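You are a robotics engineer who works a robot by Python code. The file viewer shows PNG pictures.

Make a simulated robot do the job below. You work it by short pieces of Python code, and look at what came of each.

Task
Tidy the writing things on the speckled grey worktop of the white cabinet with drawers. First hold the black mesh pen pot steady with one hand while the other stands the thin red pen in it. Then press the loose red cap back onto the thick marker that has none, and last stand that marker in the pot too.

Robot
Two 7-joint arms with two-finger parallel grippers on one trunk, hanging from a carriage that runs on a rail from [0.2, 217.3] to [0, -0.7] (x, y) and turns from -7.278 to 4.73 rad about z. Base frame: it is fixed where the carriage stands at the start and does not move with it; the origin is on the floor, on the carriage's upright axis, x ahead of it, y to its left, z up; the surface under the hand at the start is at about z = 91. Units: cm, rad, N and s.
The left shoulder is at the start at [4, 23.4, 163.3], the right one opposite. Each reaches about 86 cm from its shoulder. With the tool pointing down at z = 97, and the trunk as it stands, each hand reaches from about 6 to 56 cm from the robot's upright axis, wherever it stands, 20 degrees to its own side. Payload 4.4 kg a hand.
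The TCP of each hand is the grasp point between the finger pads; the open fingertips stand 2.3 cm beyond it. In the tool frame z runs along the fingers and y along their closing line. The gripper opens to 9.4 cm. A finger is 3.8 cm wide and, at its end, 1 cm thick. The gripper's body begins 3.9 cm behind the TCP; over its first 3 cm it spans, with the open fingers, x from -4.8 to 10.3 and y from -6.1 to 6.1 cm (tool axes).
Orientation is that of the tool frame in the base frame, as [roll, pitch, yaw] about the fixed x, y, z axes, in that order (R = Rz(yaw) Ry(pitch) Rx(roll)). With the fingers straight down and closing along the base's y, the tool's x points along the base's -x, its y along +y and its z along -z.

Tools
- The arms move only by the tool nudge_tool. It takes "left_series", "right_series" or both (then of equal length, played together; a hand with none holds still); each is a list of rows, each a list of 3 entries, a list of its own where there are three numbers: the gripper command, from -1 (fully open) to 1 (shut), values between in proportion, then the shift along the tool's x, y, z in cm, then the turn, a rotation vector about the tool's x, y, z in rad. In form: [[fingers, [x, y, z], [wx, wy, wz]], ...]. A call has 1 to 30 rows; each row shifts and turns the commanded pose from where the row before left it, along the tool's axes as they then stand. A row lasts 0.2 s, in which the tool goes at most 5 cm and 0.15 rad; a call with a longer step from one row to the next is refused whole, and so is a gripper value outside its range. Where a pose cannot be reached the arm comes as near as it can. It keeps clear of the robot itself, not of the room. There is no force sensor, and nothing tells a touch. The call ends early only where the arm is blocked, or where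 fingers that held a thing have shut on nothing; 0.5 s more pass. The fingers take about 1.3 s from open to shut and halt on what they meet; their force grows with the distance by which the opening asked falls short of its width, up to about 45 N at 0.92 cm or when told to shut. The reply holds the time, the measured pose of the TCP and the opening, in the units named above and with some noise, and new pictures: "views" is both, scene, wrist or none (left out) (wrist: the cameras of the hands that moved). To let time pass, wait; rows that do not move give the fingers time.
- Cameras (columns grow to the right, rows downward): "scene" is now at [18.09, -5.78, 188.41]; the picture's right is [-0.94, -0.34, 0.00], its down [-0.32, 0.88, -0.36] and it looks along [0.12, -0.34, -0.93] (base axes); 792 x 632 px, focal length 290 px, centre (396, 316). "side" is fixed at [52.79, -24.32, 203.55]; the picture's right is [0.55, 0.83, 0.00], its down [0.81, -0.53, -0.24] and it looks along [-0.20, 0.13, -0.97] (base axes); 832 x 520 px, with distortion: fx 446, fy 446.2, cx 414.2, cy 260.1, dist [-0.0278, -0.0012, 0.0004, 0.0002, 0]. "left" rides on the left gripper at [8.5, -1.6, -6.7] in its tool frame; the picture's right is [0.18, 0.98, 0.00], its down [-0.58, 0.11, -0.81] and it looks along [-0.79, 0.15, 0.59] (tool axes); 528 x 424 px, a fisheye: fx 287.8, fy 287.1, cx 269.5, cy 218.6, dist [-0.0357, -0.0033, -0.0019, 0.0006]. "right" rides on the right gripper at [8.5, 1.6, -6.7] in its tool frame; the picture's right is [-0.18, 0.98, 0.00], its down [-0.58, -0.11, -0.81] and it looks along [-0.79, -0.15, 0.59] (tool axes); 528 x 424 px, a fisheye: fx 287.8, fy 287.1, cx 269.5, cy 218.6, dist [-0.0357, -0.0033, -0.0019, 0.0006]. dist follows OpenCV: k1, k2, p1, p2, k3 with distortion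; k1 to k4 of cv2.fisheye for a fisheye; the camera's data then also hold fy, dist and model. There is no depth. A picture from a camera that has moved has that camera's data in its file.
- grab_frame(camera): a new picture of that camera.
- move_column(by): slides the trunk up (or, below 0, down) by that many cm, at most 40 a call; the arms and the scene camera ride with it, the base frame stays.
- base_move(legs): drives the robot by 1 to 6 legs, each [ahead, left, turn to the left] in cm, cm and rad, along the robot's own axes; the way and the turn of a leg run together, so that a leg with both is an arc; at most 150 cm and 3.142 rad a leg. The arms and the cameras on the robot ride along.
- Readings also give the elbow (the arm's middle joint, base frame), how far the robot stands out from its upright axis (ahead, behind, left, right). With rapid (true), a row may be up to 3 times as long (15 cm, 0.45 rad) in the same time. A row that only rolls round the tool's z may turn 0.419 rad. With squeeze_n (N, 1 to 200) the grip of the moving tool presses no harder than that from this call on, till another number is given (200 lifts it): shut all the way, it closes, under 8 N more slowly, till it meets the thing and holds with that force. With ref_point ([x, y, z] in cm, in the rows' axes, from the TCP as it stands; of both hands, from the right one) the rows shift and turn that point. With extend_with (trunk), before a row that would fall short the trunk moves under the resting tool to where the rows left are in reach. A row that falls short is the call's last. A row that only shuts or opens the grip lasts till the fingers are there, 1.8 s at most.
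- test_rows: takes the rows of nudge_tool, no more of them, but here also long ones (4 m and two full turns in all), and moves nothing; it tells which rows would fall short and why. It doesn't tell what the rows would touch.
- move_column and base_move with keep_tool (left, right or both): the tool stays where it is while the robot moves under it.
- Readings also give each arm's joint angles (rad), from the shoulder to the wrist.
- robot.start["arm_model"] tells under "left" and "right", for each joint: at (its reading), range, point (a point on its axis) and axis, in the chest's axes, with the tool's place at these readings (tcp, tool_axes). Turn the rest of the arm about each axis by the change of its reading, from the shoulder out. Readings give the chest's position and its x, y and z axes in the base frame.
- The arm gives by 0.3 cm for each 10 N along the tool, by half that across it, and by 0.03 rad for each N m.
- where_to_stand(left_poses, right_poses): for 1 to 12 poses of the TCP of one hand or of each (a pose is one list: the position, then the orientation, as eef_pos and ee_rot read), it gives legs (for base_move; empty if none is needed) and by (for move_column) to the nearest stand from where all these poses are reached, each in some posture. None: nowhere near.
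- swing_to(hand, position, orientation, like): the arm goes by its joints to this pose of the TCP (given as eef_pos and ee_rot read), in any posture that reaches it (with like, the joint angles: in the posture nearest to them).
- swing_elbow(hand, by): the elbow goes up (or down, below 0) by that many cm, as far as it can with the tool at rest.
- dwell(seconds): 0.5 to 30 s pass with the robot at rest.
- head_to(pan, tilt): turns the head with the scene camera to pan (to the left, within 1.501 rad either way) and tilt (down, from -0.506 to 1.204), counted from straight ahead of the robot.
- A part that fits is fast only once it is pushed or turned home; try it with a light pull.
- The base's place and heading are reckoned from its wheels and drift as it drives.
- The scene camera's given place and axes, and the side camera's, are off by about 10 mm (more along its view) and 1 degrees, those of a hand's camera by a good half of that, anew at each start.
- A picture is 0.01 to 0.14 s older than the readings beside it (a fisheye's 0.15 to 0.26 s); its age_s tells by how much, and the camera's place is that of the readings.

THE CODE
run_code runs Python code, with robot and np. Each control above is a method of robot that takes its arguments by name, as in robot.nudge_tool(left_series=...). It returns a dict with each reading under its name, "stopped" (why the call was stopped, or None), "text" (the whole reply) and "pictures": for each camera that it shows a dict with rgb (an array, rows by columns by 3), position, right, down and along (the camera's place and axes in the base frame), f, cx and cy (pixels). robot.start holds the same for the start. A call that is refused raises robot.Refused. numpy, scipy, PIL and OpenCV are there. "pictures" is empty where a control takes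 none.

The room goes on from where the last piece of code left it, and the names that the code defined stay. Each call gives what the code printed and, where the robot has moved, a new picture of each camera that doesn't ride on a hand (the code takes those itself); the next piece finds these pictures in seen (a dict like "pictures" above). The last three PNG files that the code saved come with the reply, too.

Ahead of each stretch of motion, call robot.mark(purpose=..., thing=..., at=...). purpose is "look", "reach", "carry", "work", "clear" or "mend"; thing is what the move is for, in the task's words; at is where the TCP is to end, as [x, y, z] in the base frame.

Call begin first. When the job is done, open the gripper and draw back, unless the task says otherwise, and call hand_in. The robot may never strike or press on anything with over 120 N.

Request:
begin()

```text
The code runs in /workdir/runs/start0.
t: 0.0
left_eef_pos: [44.71, -0.02, 129.72]
left_ee_rot: [-3.141, 0.0, 3.14]
left_width: 9.41
left_joint angles: [1.124, 0.304, -1.513, 1.733, 1.136, -1.562, 1.419]
left_elbow: [37.17, 31.54, 147.64]
right_eef_pos: [37.0, -31.6, 128.03]
right_ee_rot: [-3.141, 0.0, 3.141]
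right_width: 9.39
right_joint angles: [0.11, 0.744, -0.291, 2.149, 0.798, -1.904, 0.618]
right_elbow: [10.19, -47.95, 135.61]
trunk travel left (down, up): [-77.0, 0.0]
robot x, y, heading: [0.12, -0.13, -0.0]
stands out: [49.6, 9.4, 37.6, 56.4]
chest position: [0.0, -0.13, 163.34]
chest axes: [[1.0, 0.0, 0.0], [0.0, 1.0, 0.0], [0.0, 0.0, 1.0]]
head pan, tilt: [-1.223, 1.201]
at 0 s; pictures: scene, side
```

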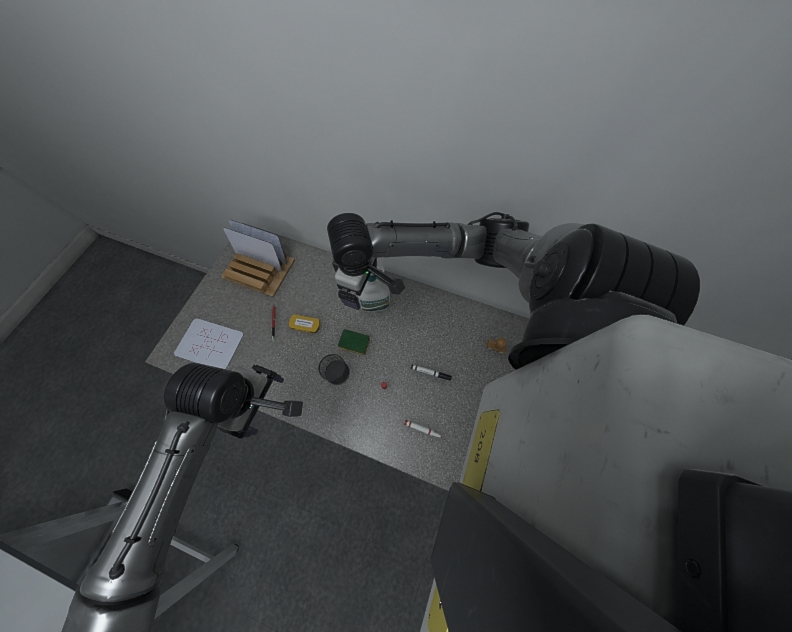

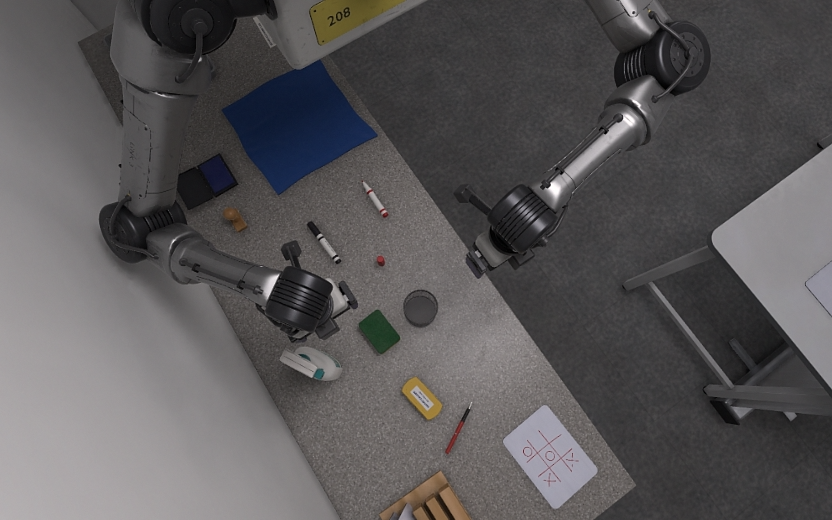

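```python
import cv2, json
from PIL import Image
s=robot.start
for k,v in s.items():
    if k not in('pictures','text'): print(k, v)
for c,p in s['pictures'].items():
    print(c,{k:v for k,v in p.items() if k!='rgb'})
def crop(p,x0,y0,x1,y1,sc,name):
    im=p['rgb'] if isinstance(p,dict) else p
    im=np.ascontiguousarray(im[y0:y1,x0:x1]).astype(np.uint8)
    im=cv2.resize(im,None,fx=sc,fy=sc,interpolation=cv2.INTER_CUBIC)
    Image.fromarray(im).save(name)
crop(s['pictures']['side'],280,160,520,480,4,'a.png')
crop(s['pictures']['scene'],250,280,470,460,5,'b.png')
```

```text
stopped None
t 0.0
left_eef_pos [44.71, -0.02, 129.72]
left_ee_rot [-3.141, 0.0, 3.14]
left_width 9.41
left_joint angles [1.124, 0.304, -1.513, 1.733, 1.136, -1.562, 1.419]
left_elbow [37.17, 31.54, 147.64]
right_eef_pos [37.0, -31.6, 128.03]
right_ee_rot [-3.141, 0.0, 3.141]
right_width 9.39
right_joint angles [0.11, 0.744, -0.291, 2.149, 0.798, -1.904, 0.618]
right_elbow [10.19, -47.95, 135.61]
trunk travel left (down, up) [-77.0, 0.0]
robot x, y, heading [0.12, -0.13, -0.0]
stands out [49.6, 9.4, 37.6, 56.4]
chest position [0.0, -0.13, 163.34]
chest axes [[1.0, 0.0, 0.0], [0.0, 1.0, 0.0], [0.0, 0.0, 1.0]]
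head pan, tilt [-1.223, 1.201]
arm_model {'left': {'at': [1.12329, 0.30386, -1.5132, 1.73381, 1.13691, -1.5619, 1.41895], 'range': [[-1.15192, 2.96706], [-0.40143, 2.56563], [-2.56563, 2.56563], [0.03491, 2.51327], [-2.86234, 2.86234], [-2.00713, 2.00713], [-3.00197, 3.00197]], 'point': [[4.0, 16.14, 0.0], [4.0, 23.43, 0.0], [13.66, 26.8, -4.64], [37.14, 31.66, -15.7], [41.51, 21.8, -17.11], [44.84, -0.08, -17.32], [44.85, -0.08, -22.82]], 'axis': [[0.0, -1.0, 0.0], [0.4327, 0.0, 0.9015], [-0.8602, -0.2992, 0.4129], [-0.4165, -0.0549, -0.9075], [-0.1506, 0.9885, 0.0093], [-0.9886, -0.1506, -0.0005], [-0.0004, -0.0005, 1.0]], 'slides': [False, False, False, False, False, False, False], 'tcp': [44.85, -0.07, -33.52], 'tool_axes': [[-1.0, 0.0006, -0.0004], [0.0006, 1.0, 0.0005], [0.0004, 0.0005, -1.0]]}, 'right': {'at': [0.11065, 0.74299, -0.29095, 2.14937, 0.79744, -1.90485, 0.61785], 'range': [[-1.15192, 2.96706], [-0.40143, 2.56563], [-2.56563, 2.56563], [0.03491, 2.51327], [-2.86234, 2.86234], [-2.00713, 2.00713], [-3.00197, 3.00197]], 'point': [[4.0, -16.14, 0.0], [4.0, -23.44, 0.0], [4.91, -31.03, -8.22], [10.09, -48.11, -27.68], [20.0, -43.82, -26.34], [37.05, -31.72, -19.09], [37.05, -31.72, -24.59]], 'axis': [[0.0, -1.0, 0.0], [-0.9939, 0.0, -0.1105], [0.0814, -0.6764, -0.732], [0.2135, -0.7056, 0.6757], [0.7706, 0.5468, 0.3274], [0.5788, -0.8155, -0.0005], [-0.0007, 0.0002, -1.0]], 'slides': [False, False, False, False, False, False, False], 'tcp': [37.04, -31.72, -35.29], 'tool_axes': [[-1.0, 0.0006, 0.0007], [0.0006, 1.0, 0.0002], [-0.0007, 0.0002, -1.0]]}}
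scene {'position': array([ 18.09,  -5.78, 188.41]), 'right': array([-0.9405, -0.3398,  0.    ]), 'down': array([-0.3167,  0.8766, -0.3624]), 'along': array([ 0.1231, -0.3408, -0.932 ]), 'f': 290.1, 'cx': 396.0, 'cy': 316.0, 'age_s': 0.048}
right {'position': array([ 28.55, -30.12, 134.71]), 'right': array([1.837e-01, 9.830e-01, 3.000e-04]), 'down': array([ 0.5819, -0.109 ,  0.806 ]), 'along': array([ 0.7922, -0.1479, -0.592 ]), 'f': 287.8, 'cx': 269.5, 'cy': 218.6, 'fy': 287.1, 'dist': array([-0.0357, -0.0033, -0.0019,  0.0006]), 'model': 'fisheye', 'age_s': 0.236}
left {'position': array([ 36.41,  -1.79, 136.4 ]), 'right': array([-1.833e-01,  9.830e-01, -7.000e-04]), 'down': array([0.5822, 0.1091, 0.8057]), 'along': array([ 0.7922,  0.1473, -0.5923]), 'f': 287.8, 'cx': 269.5, 'cy': 218.6, 'fy': 287.1, 'dist': array([-0.0357, -0.0033, -0.0019,  0.0006]), 'model': 'fisheye', 'age_s': 0.19}
side {'position': array([ 52.79, -24.32, 203.55]), 'right': array([0.5509, 0.8346, 0.    ]), 'down': array([ 0.8095, -0.5343, -0.2432]), 'along': array([-0.203,  0.134, -0.97 ]), 'f': 446.0, 'cx': 414.2, 'cy': 260.1, 'fy': 446.2, 'dist': array([-0.0278, -0.0012,  0.0004,  0.0002,  0.    ]), 'model': 'radial', 'age_s': 0.115}
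at 0 s; pictures: a.png, b.png
```

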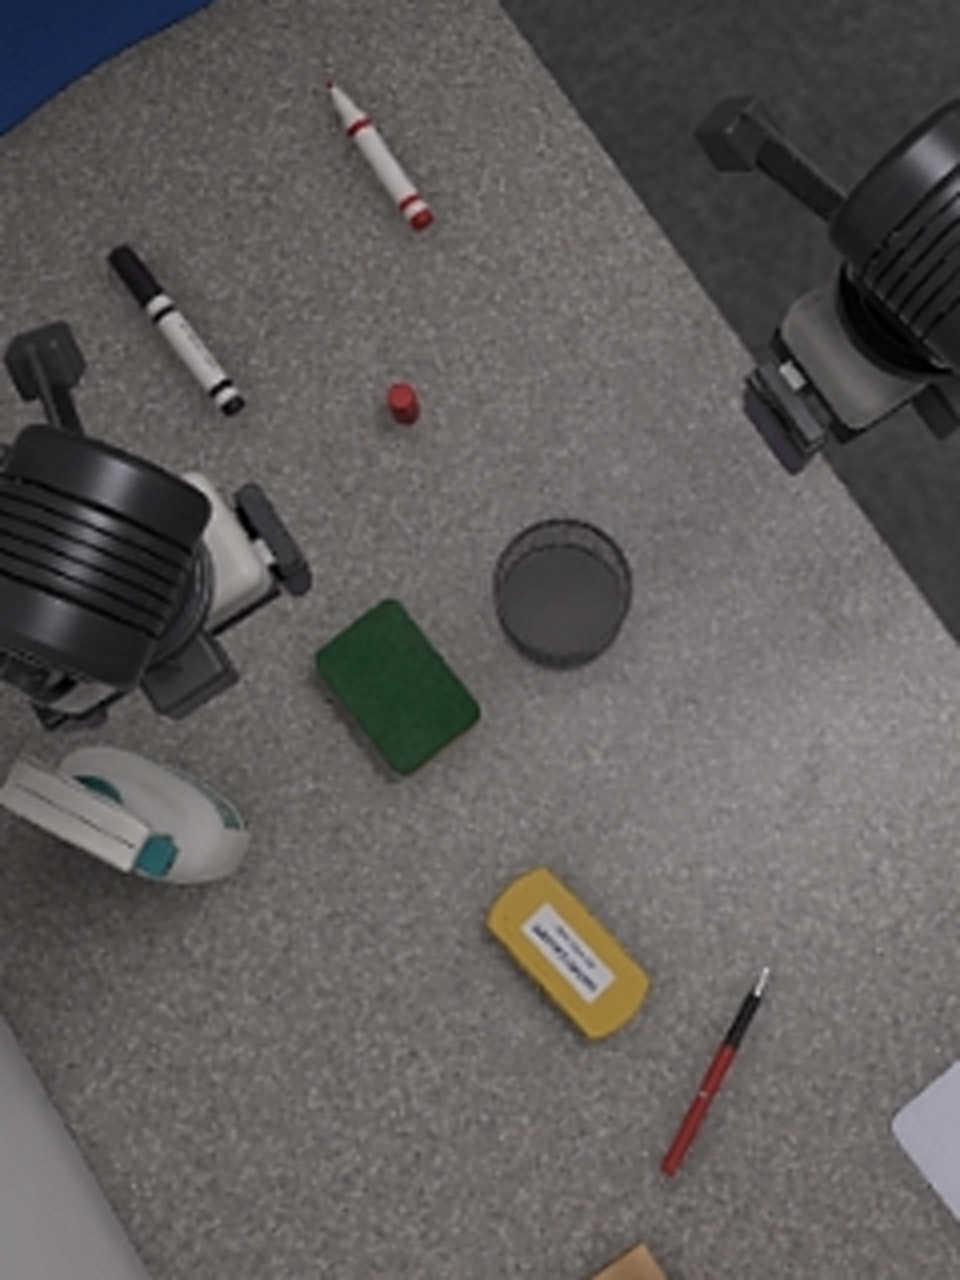

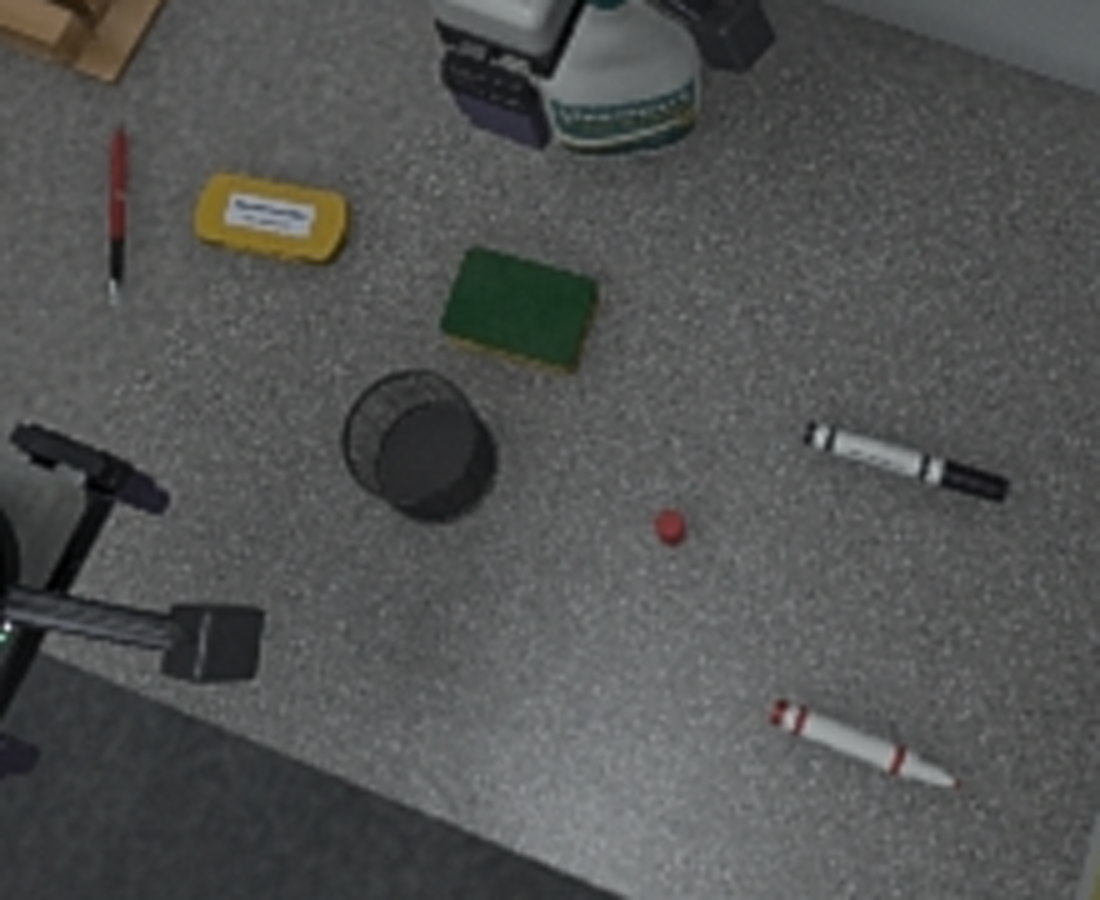

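```python
from scipy.spatial.transform import Rotation as Rot
np.set_printoptions(precision=3,suppress=True,linewidth=150)
def KD(p):
    K=np.array([[p['f'],0,p['cx']],[0,p.get('fy',p['f']),p['cy']],[0,0,1.]])
    return K,np.array(p.get('dist',np.zeros(5)),float)
def CR(p): return np.array([p['right'],p['down'],p['along']],float).T
def ray(p,uv):
    K,D=KD(p); a=np.array(uv,float).reshape(1,1,2)
    if p.get('model')=='fisheye': n=cv2.fisheye.undistortPoints(a,K,D)
    else: n=cv2.undistortPoints(a,K,D)
    d=CR(p)@np.array([n[0,0,0],n[0,0,1],1.]); return np.array(p['position'],float),d/np.linalg.norm(d)
def proj(p,X):
    K,D=KD(p); X=np.atleast_2d(np.array(X,float)); c=(X-p['position'])@CR(p)
    if p.get('model')=='fisheye':
        r=np.hypot(c[:,0],c[:,1]); th=np.arctan2(r,c[:,2]); td=th*(1+D[0]*th**2+D[1]*th**4+D[2]*th**6+D[3]*th**8)
        return np.c_[K[0,0]*td*c[:,0]/r+K[0,2],K[1,1]*td*c[:,1]/r+K[1,2]]
    u,_=cv2.projectPoints(c.reshape(-1,1,3),np.zeros(3),np.zeros(3),K,D); return u.reshape(-1,2)
def onz(p,uv,z):
    o,d=ray(p,uv); return o+d*(z-o[2])/d[2]
def tri(*obs):
    A=np.zeros((3,3));b=np.zeros(3);rs=[ray(p,uv) for p,uv in obs]
    for o,d in rs:
        M=np.eye(3)-np.outer(d,d);A+=M;b+=M@o
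    X=np.linalg.solve(A,b); return X,[round(float(np.linalg.norm(np.cross(X-o,d))),2) for o,d in rs]
def stack(cam,n=8):
    fs=[robot.grab_frame(camera=cam)['pictures'][cam] for i in range(n)]
    p=dict(fs[-1]); p['rgb']=np.mean([f['rgb'].astype(float) for f in fs],0)
    for k in('position','right','down','along'): p[k]=np.mean([f[k] for f in fs],0)
    return p
P0=s['pictures']; SD=P0['side']; SC=P0['scene']
sd=lambda x,y:((x+.5)/4-.5+280,(y+.5)/4-.5+160)
sc=lambda x,y:((x+.5)/5-.5+250,(y+.5)/5-.5+280)
pts={'pen_tip':(sd(767,967),sc(113,303)),'pen_end':(sd(667,1174),sc(120,128)),'mk_tip':(sd(329,85),sc(960,784)),'mk_end':(sd(424,224),sc(772,710)),
'cap_top':(sd(401,396),sc(669,523)),'pot_rim':(sd(563,588),sc(411,438)),'pot_bot':(sd(563,606),sc(437,462)),'bk_a':(sd(117,251),sc(1007,489)),'bk_b':(sd(236,409),sc(806,433)),
'sp1':(sd(391,598),sc(578,366)),'sp2':(sd(481,713),sc(441,329)),'sp3':(sd(403,776),sc(470,247)),'sp4':(sd(315,657),sc(598,281)),'er':(sd(568,953),sc(271,215))}
for k,(a,b) in pts.items():
    print(k,*tri((SD,a),(SC,b)),onz(SD,a,91.5),onz(SC,b,91.5))
crop(P0['left'],0,0,528,424,2,'a.png');crop(P0['right'],0,0,528,424,2,'b.png')
```

```text
pen_tip [ 65.373 -17.227  97.248] [0.2, 0.2] [ 66.149 -16.654  91.5  ] [ 68.249 -18.134  91.5  ]
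pen_end [ 71.358 -28.411  96.725] [0.38, 0.38] [ 72.459 -28.256  91.5  ] [ 74.19  -30.054  91.5  ]
mk_tip [ 4.371 -8.652 94.242] [0.26, 0.26] [ 3.015 -8.487 91.5  ] [ 4.107 -8.502 91.5  ]
mk_end [16.372 -8.748 95.198] [0.28, 0.28] [14.99  -8.469 91.5  ] [16.44  -8.611 91.5  ]
cap_top [ 25.951 -16.476  98.492] [0.1, 0.1] [ 24.108 -16.051  91.5  ] [ 26.616 -17.209  91.5  ]
pot_rim [ 41.618 -15.264 103.291] [0.01, 0.01] [ 40.3   -14.207  91.5  ] [ 44.882 -16.57   91.5  ]
pot_bot [ 41.622 -15.23   95.431] [0.07, 0.07] [ 41.248 -14.837  91.5  ] [ 42.584 -15.692  91.5  ]
bk_a [  6.645 -26.335  94.412] [0.1, 0.1] [  5.351 -26.469  91.5  ] [  6.346 -26.886  91.5  ]
bk_b [ 19.956 -25.324  94.645] [0.1, 0.1] [ 18.952 -25.436  91.5  ] [ 20.069 -25.893  91.5  ]
sp1 [ 35.464 -23.843  96.075] [0.24, 0.24] [ 34.856 -23.609  91.5  ] [ 36.202 -24.957  91.5  ]
sp2 [ 44.405 -22.947  97.439] [0.1, 0.1] [ 43.99  -22.773  91.5  ] [ 46.07  -24.166  91.5  ]
sp3 [ 44.929 -28.743  97.318] [0.12, 0.12] [ 44.563 -28.875  91.5  ] [ 46.582 -30.322  91.5  ]
sp4 [ 36.15  -29.445  97.113] [0.17, 0.17] [ 35.368 -29.561  91.5  ] [ 37.17 -31.06  91.5 ]
er [ 58.469 -26.274  97.102] [0.2, 0.2] [ 58.869 -26.19   91.5  ] [ 60.844 -27.719  91.5  ]
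at 0 s; pictures: a.png, b.png
```

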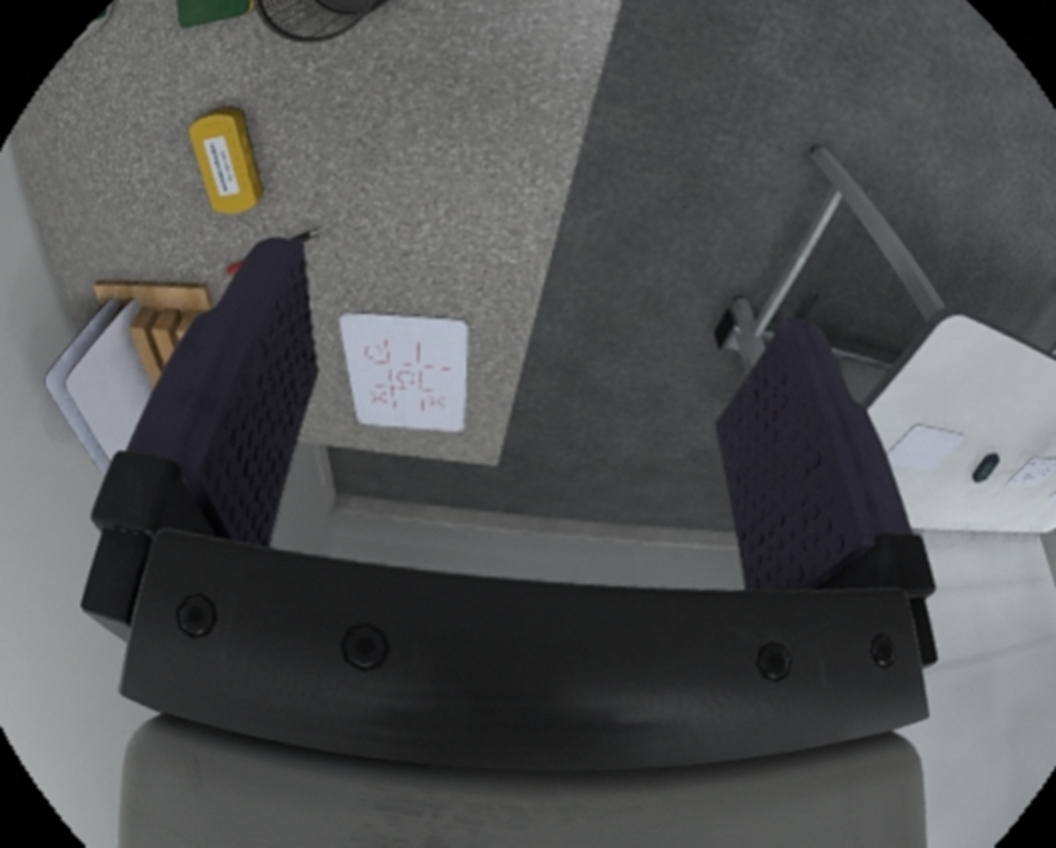

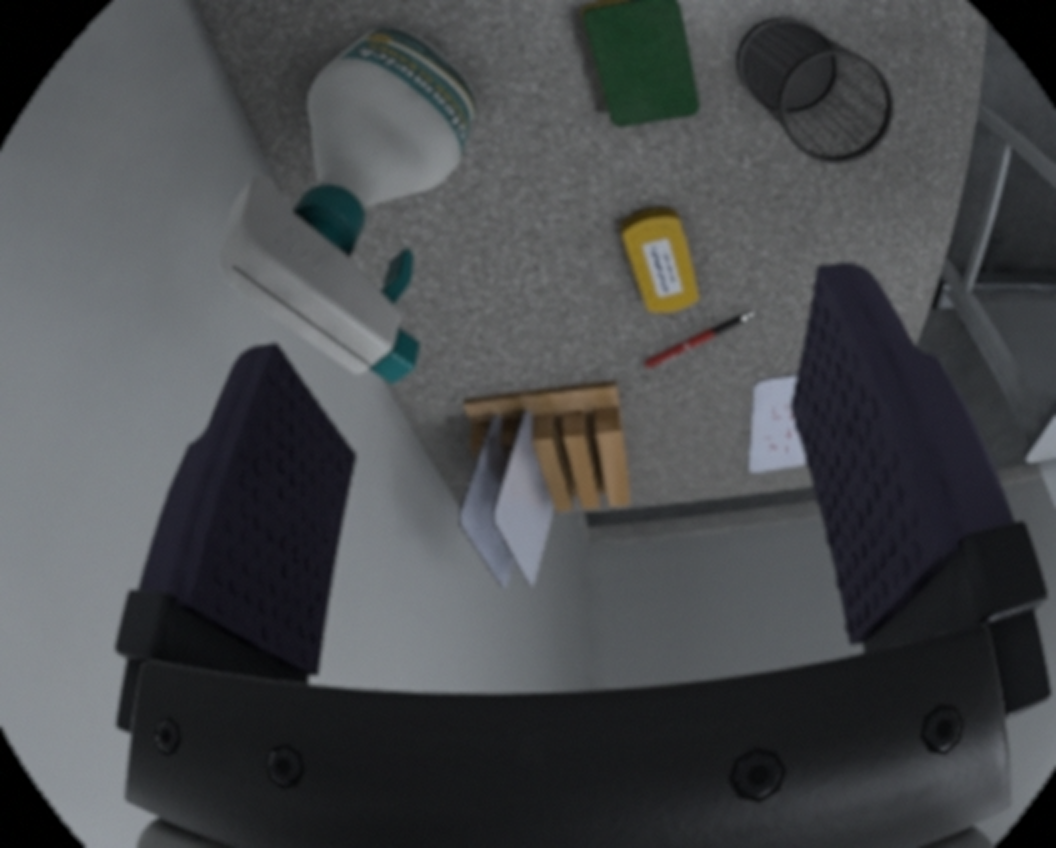

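```python
A0={c:stack(c,6) for c in('side','scene','left','right')}
def gam(p,g=0.7):
    im=p['rgb'] if isinstance(p,dict) else p
    return 255*(np.clip(im,0,255)/255.)**g
def grid(p,x0,y0,x1,y1,sc,name=None,g=0.7,step=10,marks=None):
    im=gam(p,g)[y0:y1,x0:x1].astype(np.float32)
    im=np.clip(cv2.resize(im,None,fx=sc,fy=sc,interpolation=cv2.INTER_CUBIC),0,255).astype(np.uint8)
    for x in range((x0//step+1)*step,x1,step):
        X=int((x-x0+.5)*sc); cv2.line(im,(X,0),(X,8),(255,255,0),1); cv2.putText(im,str(x),(X-12,20),0,0.4,(255,255,0),1)
    for y in range((y0//step+1)*step,y1,step):
        Y=int((y-y0+.5)*sc); cv2.line(im,(0,Y),(8,Y),(255,255,0),1); cv2.putText(im,str(y),(10,Y+4),0,0.4,(255,255,0),1)
    if marks is not None:
        for u in marks:
            if np.all(np.isfinite(u)) and np.abs(u).max()<3000: cv2.circle(im,(int((u[0]-x0+.5)*sc),int((u[1]-y0+.5)*sc)),1,(0,255,0),-1)
    if name: Image.fromarray(im).save(name)
    return im
a=grid(A0['side'],350,170,410,280,9); b=grid(A0['scene'],370,345,450,455,9)
Image.fromarray(np.hstack([a,b])).save('a.png')
grid(A0['side'],0,0,832,520,2,'b.png',step=50)
grid(A0['scene'],120,180,560,520,3,'c.png',step=50)
print(robot.grab_frame(camera='side')['text'])
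```

```text
taken
at 0 s; pictures: a.png, b.png, c.png
```

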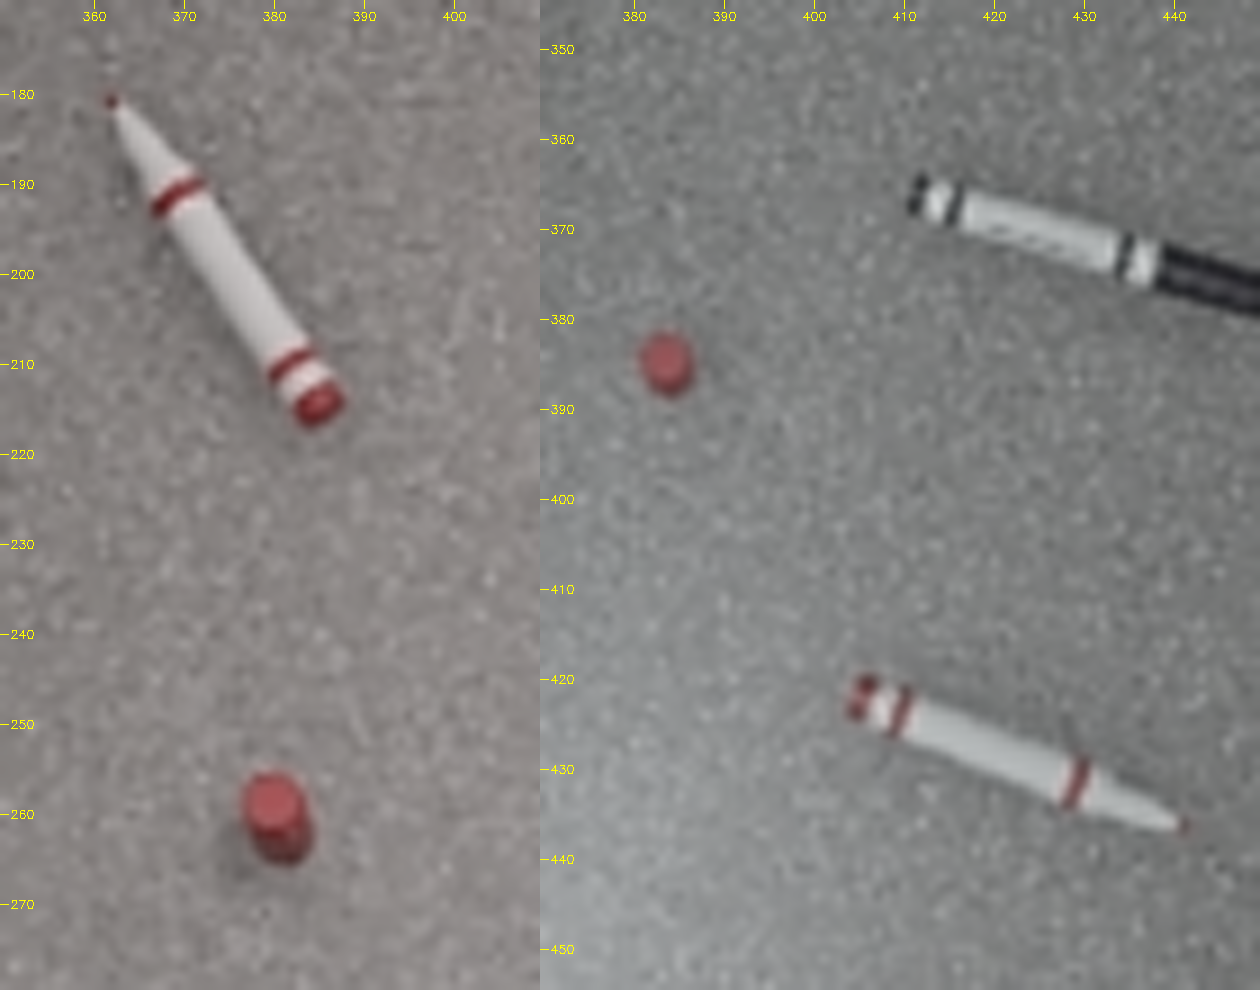

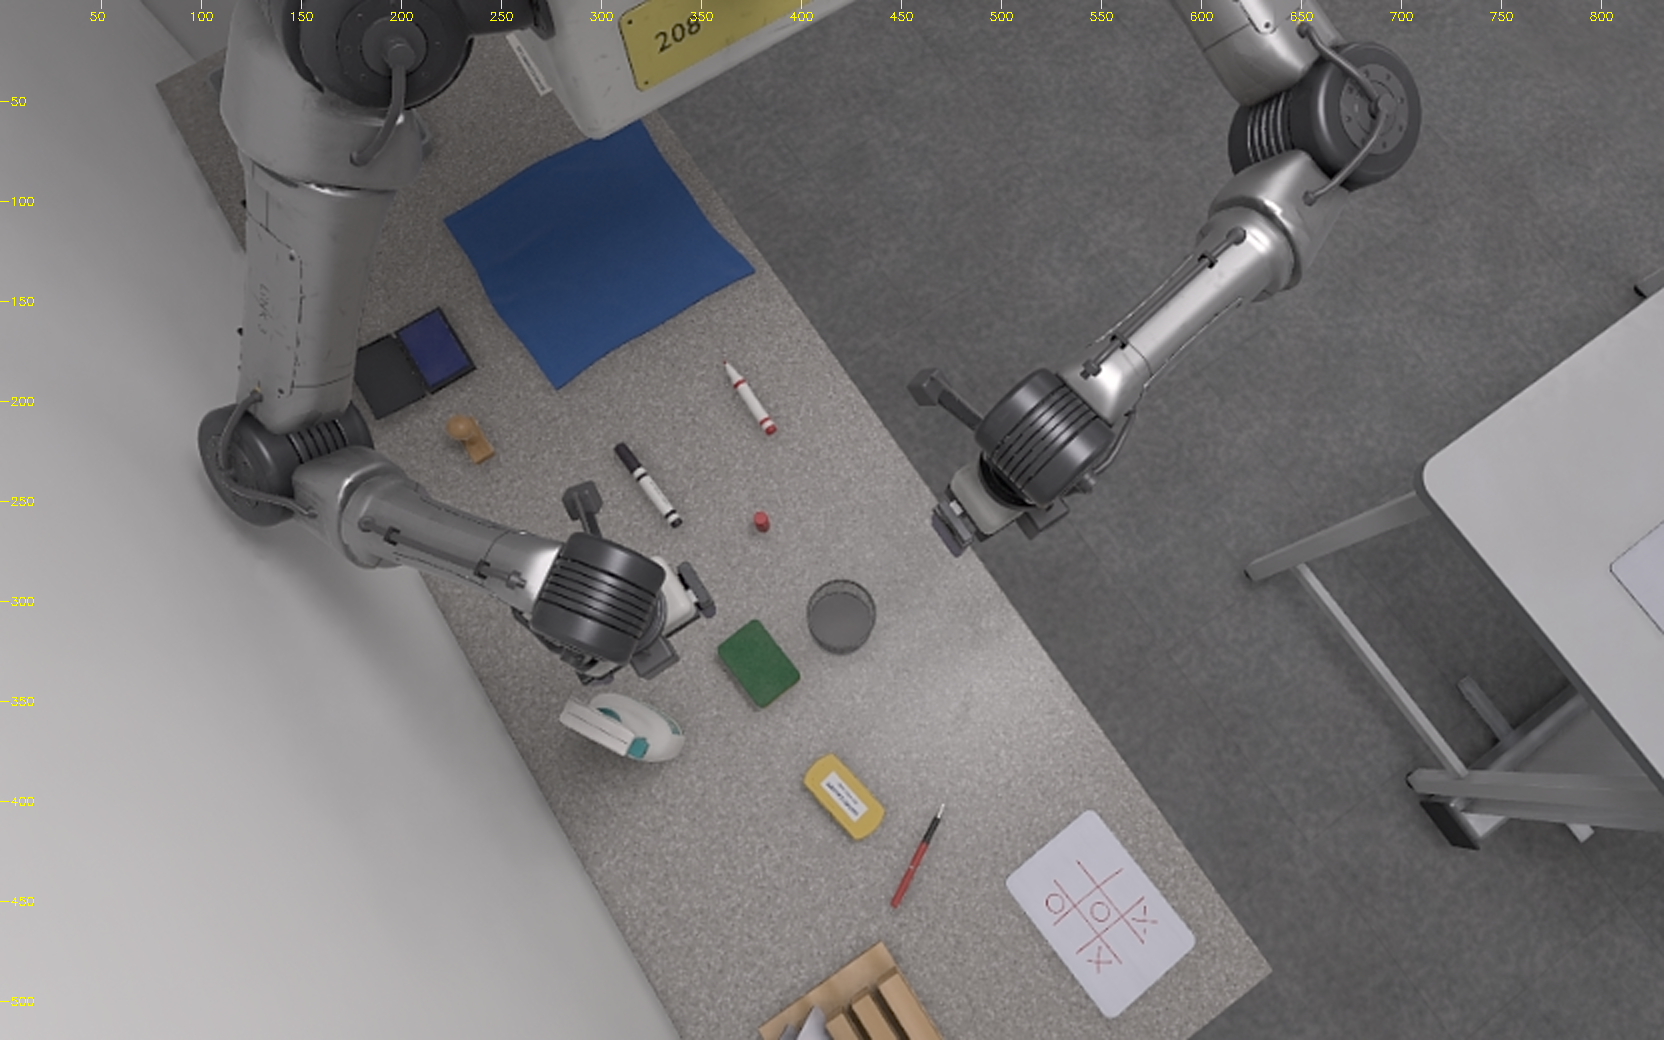

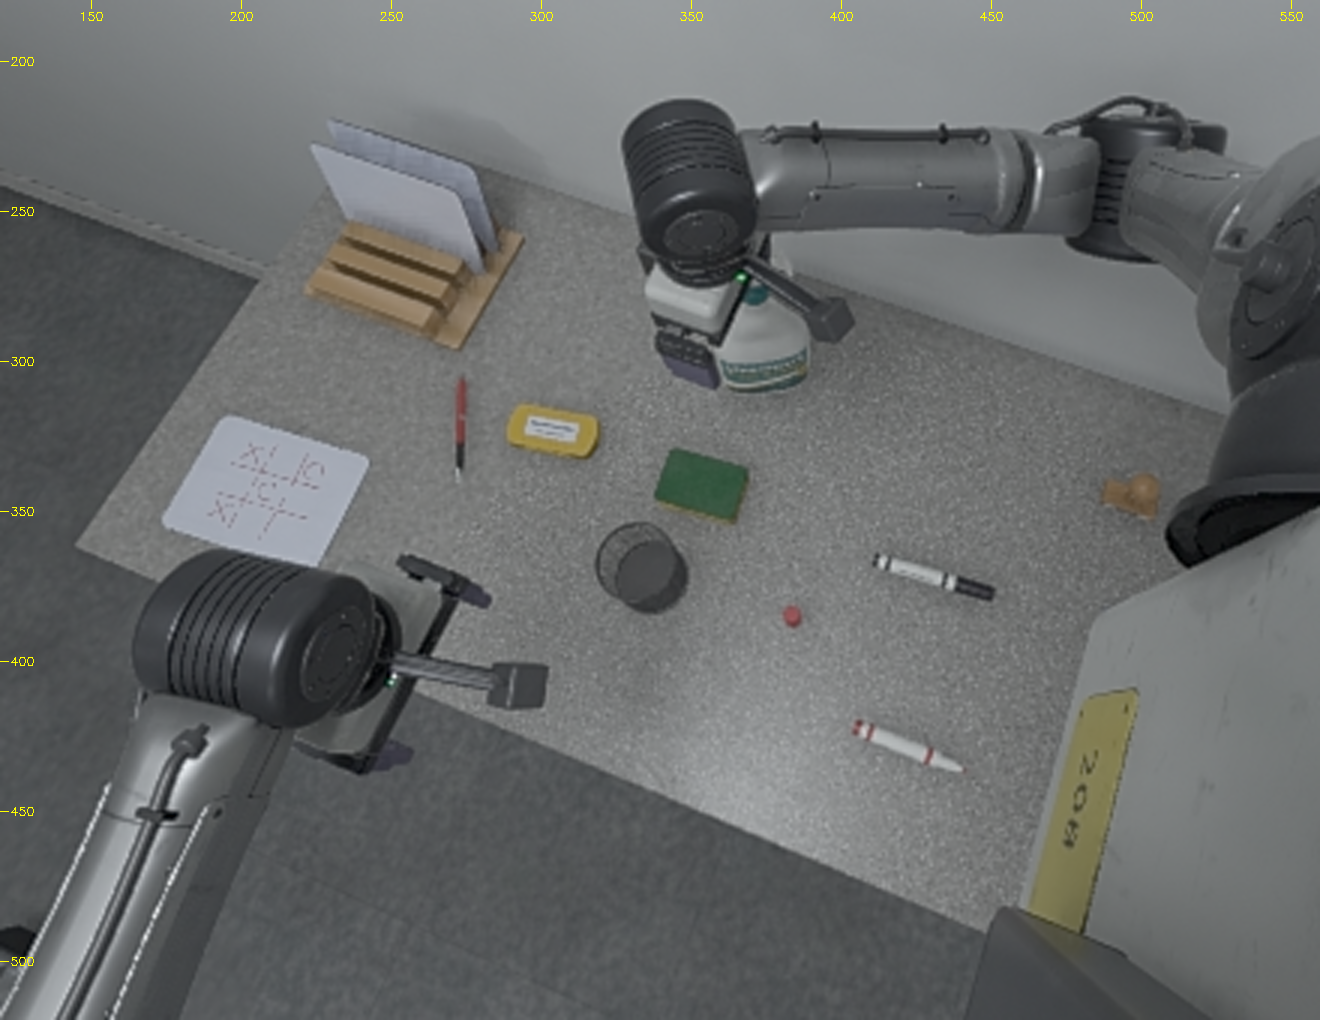

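```python
grid(A0['left'],30,0,330,250,4,'a.png',step=20)
grid(A0['right'],220,0,500,270,4,'b.png',step=20)
a=grid(A0['left'],0,100,528,424,2,step=20,g=0.5); b=grid(A0['right'],0,100,528,424,2,step=20,g=0.5)
Image.fromarray(np.vstack([a,b])).save('c.png')
```

```text
at 0 s; pictures: a.png, b.png, c.png
```

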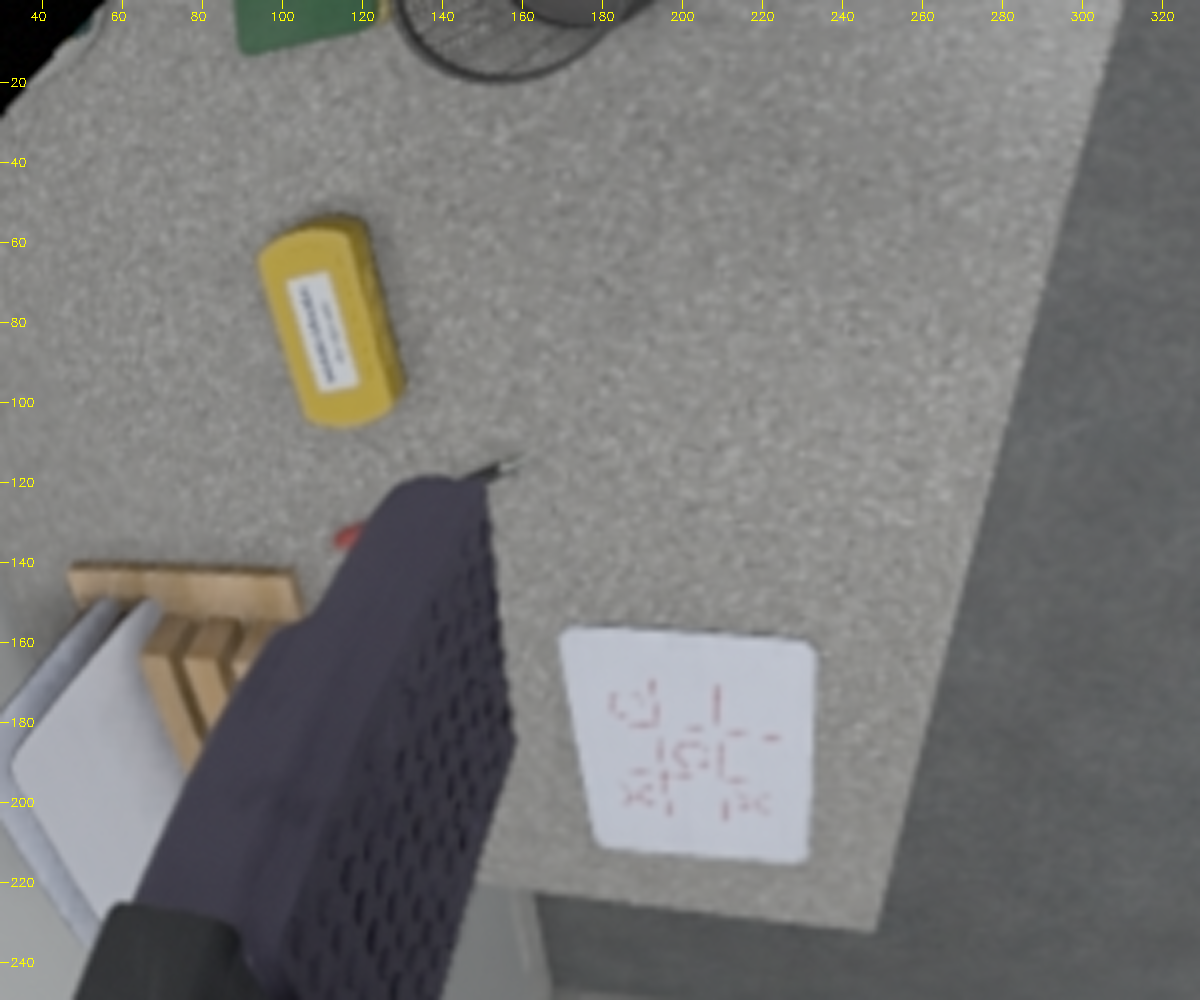

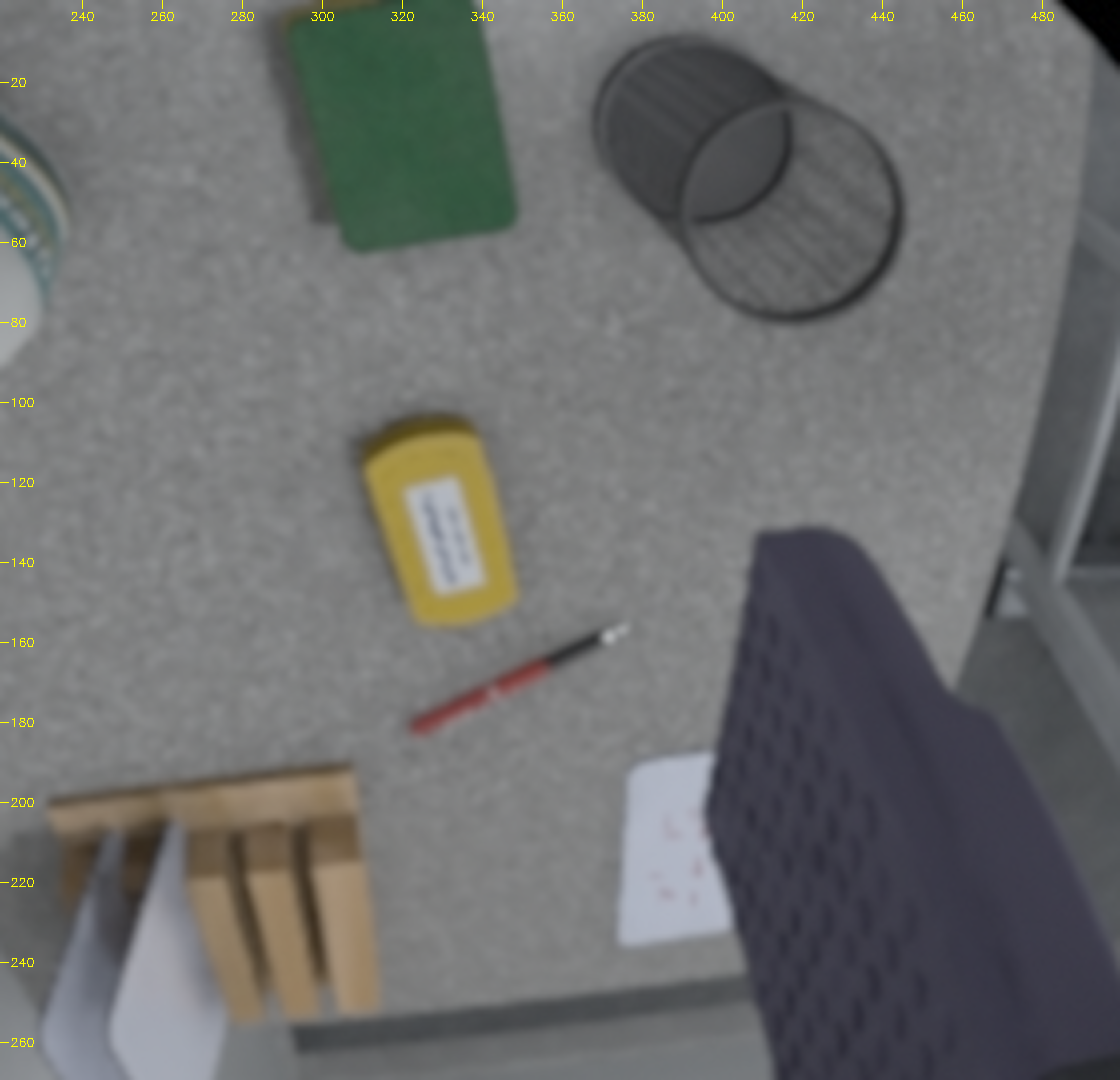

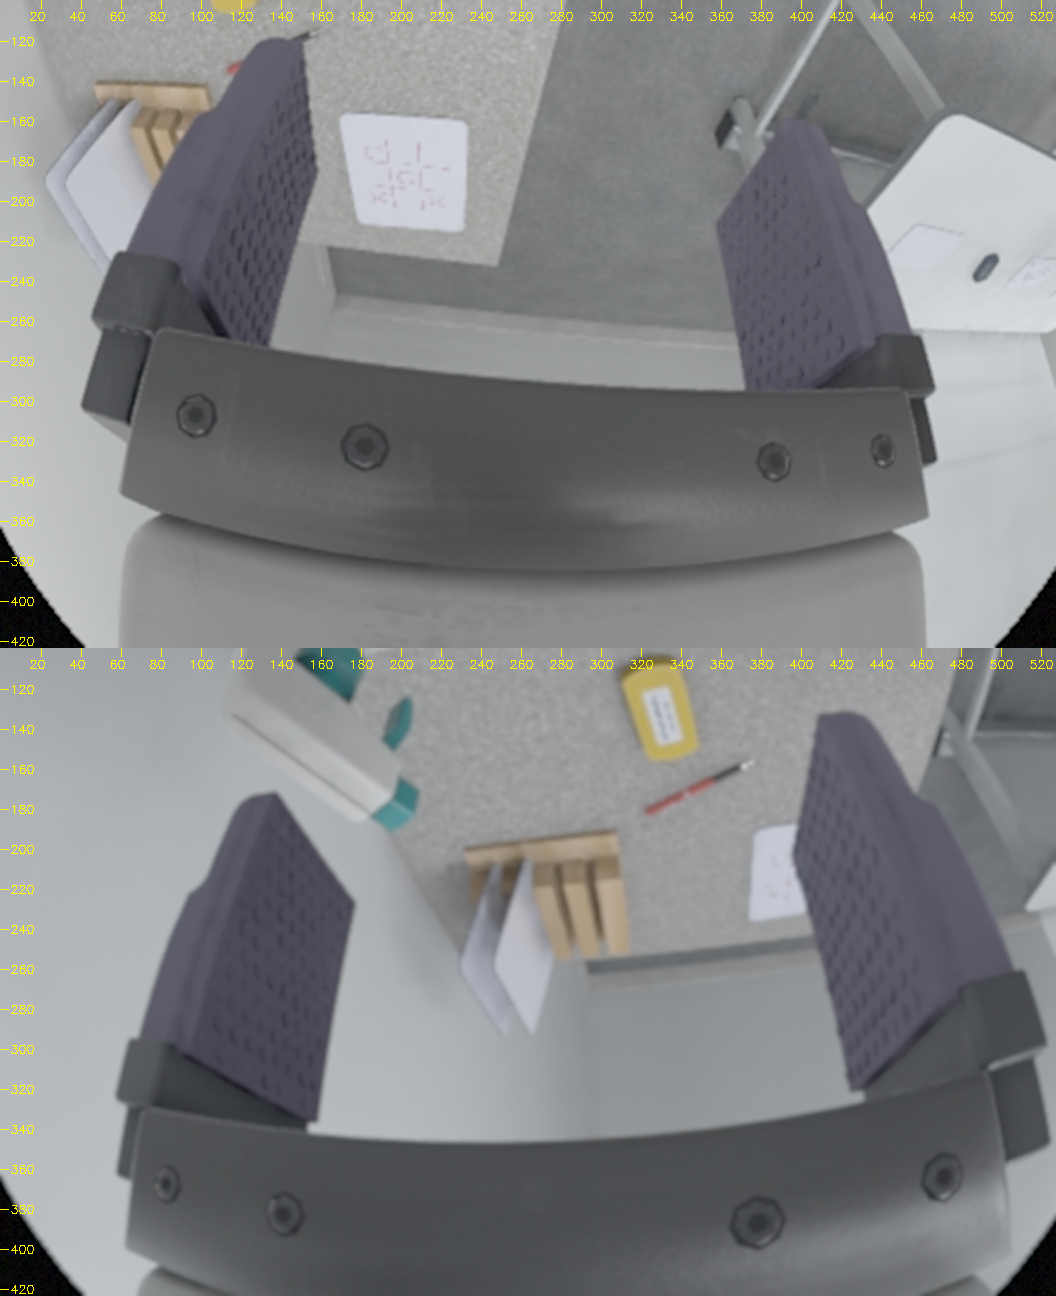

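```python
from scipy.optimize import least_squares
def corr(p,e):
    q=dict(p); R=CR(p); U,_,Vt=np.linalg.svd(R); R=U@Vt
    q['position']=np.array(p['position'])+R@e[:3]; R2=R@Rot.from_rotvec(e[3:]).as_matrix()
    q['right'],q['down'],q['along']=R2.T; return q
def RR(e): return Rot.from_euler('xyz',e).as_matrix()
def toolcam(h):
    sg=-1 if h=='left' else 1
    al=np.array([-0.7922,-sg*0.1476,0.5921]); ri=np.array([-sg*0.1833,0.983,0]); al/=np.linalg.norm(al); ri-=al*(al@ri); ri/=np.linalg.norm(ri)
    q={k:v for k,v in P0[h].items() if k!='rgb'}; q.update(position=np.array([8.45,sg*1.575,-6.7]),right=ri,along=al,down=np.cross(al,ri)); return q
TC={h:toolcam(h) for h in('left','right')}
for h in TC:
    R=RR(s[h+'_ee_rot']); print(R.T@(A0[h]['position']-s[h+'_eef_pos']),(R.T@CR(A0[h])).T.ravel())
G={'left':np.array([(151.3,121.7),(158.7,184.7),(390.3,161.3),(357.8,212.8),(97.8,307.3),(182.3,322.8),(386.3,330.3),(440.8,324.8),(78.3,264.3),(452.3,294.8),(59.8,345.8),(464.3,357.8)]),
'right':np.array([(137.8,172.3),(177.8,227.8),(408.8,133.3),(396.3,203.3),(82.8,367.8),(142.3,382.8),(378.8,386.8),(471.3,364.3),(71.3,329.8),(493.8,311.8),(62.8,399.3),(505.3,403.3)])}
def gpts(g):
    w,zt,xb,y1,y2,zs,yb,zf,zb,yo=g
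    return np.array([(w,-yo,zt),(-w,-yo,zt),(w,yo,zt),(-w,yo,zt),(xb,-y2,zs),(xb,-y1,zs),(xb,y1,zs),(xb,y2,zs),(xb,-yb,zf),(xb,yb,zf),(xb,-yb,zb),(xb,yb,zb)])
lf=lambda x,y:((x+.5)/4-.5+30,(y+.5)/4-.5); rt=lambda x,y:((x+.5)/4-.5+220,(y+.5)/4-.5)
sd2=lambda x,y:((x+.5)/2-.5,(y+.5)/2-.5); sc3=lambda x,y:((x+.5)/3-.5+120,(y+.5)/3-.5+180)
W={k:{'side':a,'scene':b} for k,(a,b) in pts.items() if k!='er'}
for i,(a,b,c,d) in enumerate(zip([(286,281),(328,271),(358,386),(320,394)],[(403,485),(456,476),(487,585),(436,595)],[(521,928),(546,903),(615,978),(589,1003)],[(315,208),(310,237),(225,222),(231,192)])):
    W['lab%d'%i]={'left':lf(*a),'right':rt(*b),'side':sd(*c),'scene':sc(*d)}
W['pen_tip'].update(left=lf(523,460),right=rt(630,627)); W['pen_end'].update(left=lf(335,543),right=rt(411,730))
W['pot_rim'].update(right=rt(792,209)); W['pot_bot'].update(right=rt(693,129))
W['sp2'].update(right=rt(516,224)); W['sp3'].update(right=rt(349,251),left=lf(240,54))
W['corner']={'left':lf(877,932),'side':sd2(1272,970),'scene':sc3(76,545)}
W['wb1']={'left':lf(557,626),'right':rt(628,761),'side':sd2(1003,880),'scene':sc3(372,458)}
W['wb2']={'left':lf(596,849),'right':rt(617,947),'side':sd2(1109,1022),'scene':sc3(224,413)}
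W['wb3']={'left':lf(809,864),'side':sd2(1198,943),'scene':sc3(159,523)}
W['wb4']={'left':lf(818,642),'side':sd2(1092,807)}
W['rack1']={'left':lf(294,572),'right':rt(354,771),'side':sd2(883,943),'scene':sc3(458,346)}
W['rack2']={'left':lf(67,568),'right':rt(48,806),'scene':sc3(524,235)}
cams=['left','right','side','scene']; names=list(W)
zrel={'corner':0,'wb1':.3,'wb2':.3,'wb3':.3,'wb4':.3,'pen_tip':.5,'pen_end':.5,'mk_tip':.9,'mk_end':.9,'bk_a':1,'bk_b':.9,'pot_bot':.3}
def res(x):
    E=x[:24].reshape(4,6); g=x[24:34]; zt=x[34]; X=x[35:].reshape(-1,3); r=[]
    for i,c in enumerate(cams):
        k=.6 if i<2 else 1; r+=list(E[i,:3]/(k*np.array([.7,.7,1.2])))+list(E[i,3:]/(k*0.0175))
        q=corr(A0[c],E[i]); idx=[j for j,n in enumerate(names) if c in W[n]]
        r+=list(((proj(q,X[idx])-np.array([W[names[j]][c] for j in idx]))/0.6).ravel())
        if i<2: r+=list(((proj(corr(TC[c],E[i]),gpts(g))-G[c])/np.array([2]*4+[.6]*4+[1.5]*4)[:,None]).ravel())
    r+=[(g[1]-2.3)/.07,(g[9]-4.7)/.04,(g[7]+3.9)/.2,(zt-91)/.6]
    r+=[(X[names.index(n),2]-zt-d)/.15 for n,d in zrel.items()]
    return np.array(r)
X0=np.array([tri(*[(A0[c],uv) for c,uv in W[n].items()])[0] for n in names])
x0=np.r_[np.zeros(24),[1.8,2.3,2,2,4,-4.6,5,-3.9,-5.5,4.7],91,X0.ravel()]
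o=least_squares(res,x0,loss='soft_l1'); x=o.x
print(o.cost,len(o.fun),len(x)); print(x[:24].reshape(4,6)); print(x[24:35])
sig=np.sqrt(np.diag(np.linalg.inv(o.jac.T@o.jac))); print(sig[:35])
EE=dict(zip(cams,x[:24].reshape(4,6))); GP=x[24:34]; WX=dict(zip(names,x[35:].reshape(-1,3)))
for n in names: print(n,WX[n])
for h in TC: print((proj(corr(TC[h],EE[h]),gpts(GP))-G[h]).ravel(), corr(TC[h],EE[h])['position'])
```

```text
[ 8.297 -1.787 -6.679] [ 0.185  0.983  0.    -0.582  0.11  -0.806 -0.792  0.149  0.592]
[ 8.451  1.471 -6.681] [-0.183  0.983 -0.001 -0.582 -0.109 -0.806 -0.792 -0.147  0.592]
25.459706940354444 236 107
[[-0.013 -0.226  0.832  0.     0.002 -0.01 ]
 [-0.107 -0.945  1.993  0.003 -0.008 -0.002]
 [ 0.361  0.015 -0.294 -0.005  0.004 -0.   ]
 [ 0.077  0.044  0.921 -0.009 -0.008 -0.016]]
[ 1.777  2.276  2.628  2.118  3.868 -4.708  4.579 -3.87  -5.727  4.712 91.203]
[0.048 0.083 0.126 0.005 0.003 0.002 0.042 0.079 0.115 0.004 0.003 0.003 0.644 0.586 0.627 0.006 0.006 0.004 0.452 0.561 0.61  0.006 0.005 0.004
 0.048 0.071 0.14  0.057 0.104 0.1   0.124 0.101 0.108 0.041 0.328]
pen_tip [ 67.494 -16.621  91.869]
pen_end [ 73.534 -27.986  91.719]
mk_tip [ 4.277 -8.19  92.087]
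mk_end [16.285 -8.14  92.108]
cap_top [ 26.184 -15.991  95.679]
pot_rim [ 42.205 -14.604 100.289]
pot_bot [ 42.268 -14.608  91.475]
bk_a [  6.735 -26.13   92.215]
bk_b [ 20.184 -25.048  92.104]
sp1 [ 36.026 -23.409  92.987]
sp2 [ 45.166 -22.434  94.168]
sp3 [ 45.731 -28.446  94.063]
sp4 [ 36.748 -29.158  94.145]
lab0 [ 57.095 -27.429  93.244]
lab1 [ 56.719 -25.245  93.315]
lab2 [ 62.534 -24.163  93.65 ]
lab3 [ 62.997 -26.36   93.496]
corner [104.211   5.077  91.181]
wb1 [ 78.339 -15.582  91.477]
wb2 [ 97.728 -14.326  91.54 ]
wb3 [96.826 -0.372 91.463]
wb4 [77.544 -1.598 91.464]
rack1 [ 76.124 -31.234  91.642]
rack2 [ 75.662 -48.107  92.094]
[-0.039  0.291  0.093  1.772  1.555 -1.379 -0.146 -0.899  0.111 -0.022 -0.207  0.097 -0.15  -0.065  0.146 -0.007  1.163 -0.108 -0.096 -0.801 -0.213
  0.545 -0.109  0.07 ] [ 7.92  -1.489 -6.025]
[ 1.053 -0.292  0.114 -0.898  0.191  0.992 -0.87  -0.29   0.402 -0.102 -0.102  0.034 -0.1    0.248  0.133 -0.221 -0.801  0.712 -0.562  0.408 -1.489
  0.085  0.262 -0.8  ] [ 7.441  1.278 -4.759]
at 0 s; pictures: none, as the robot has not moved
```

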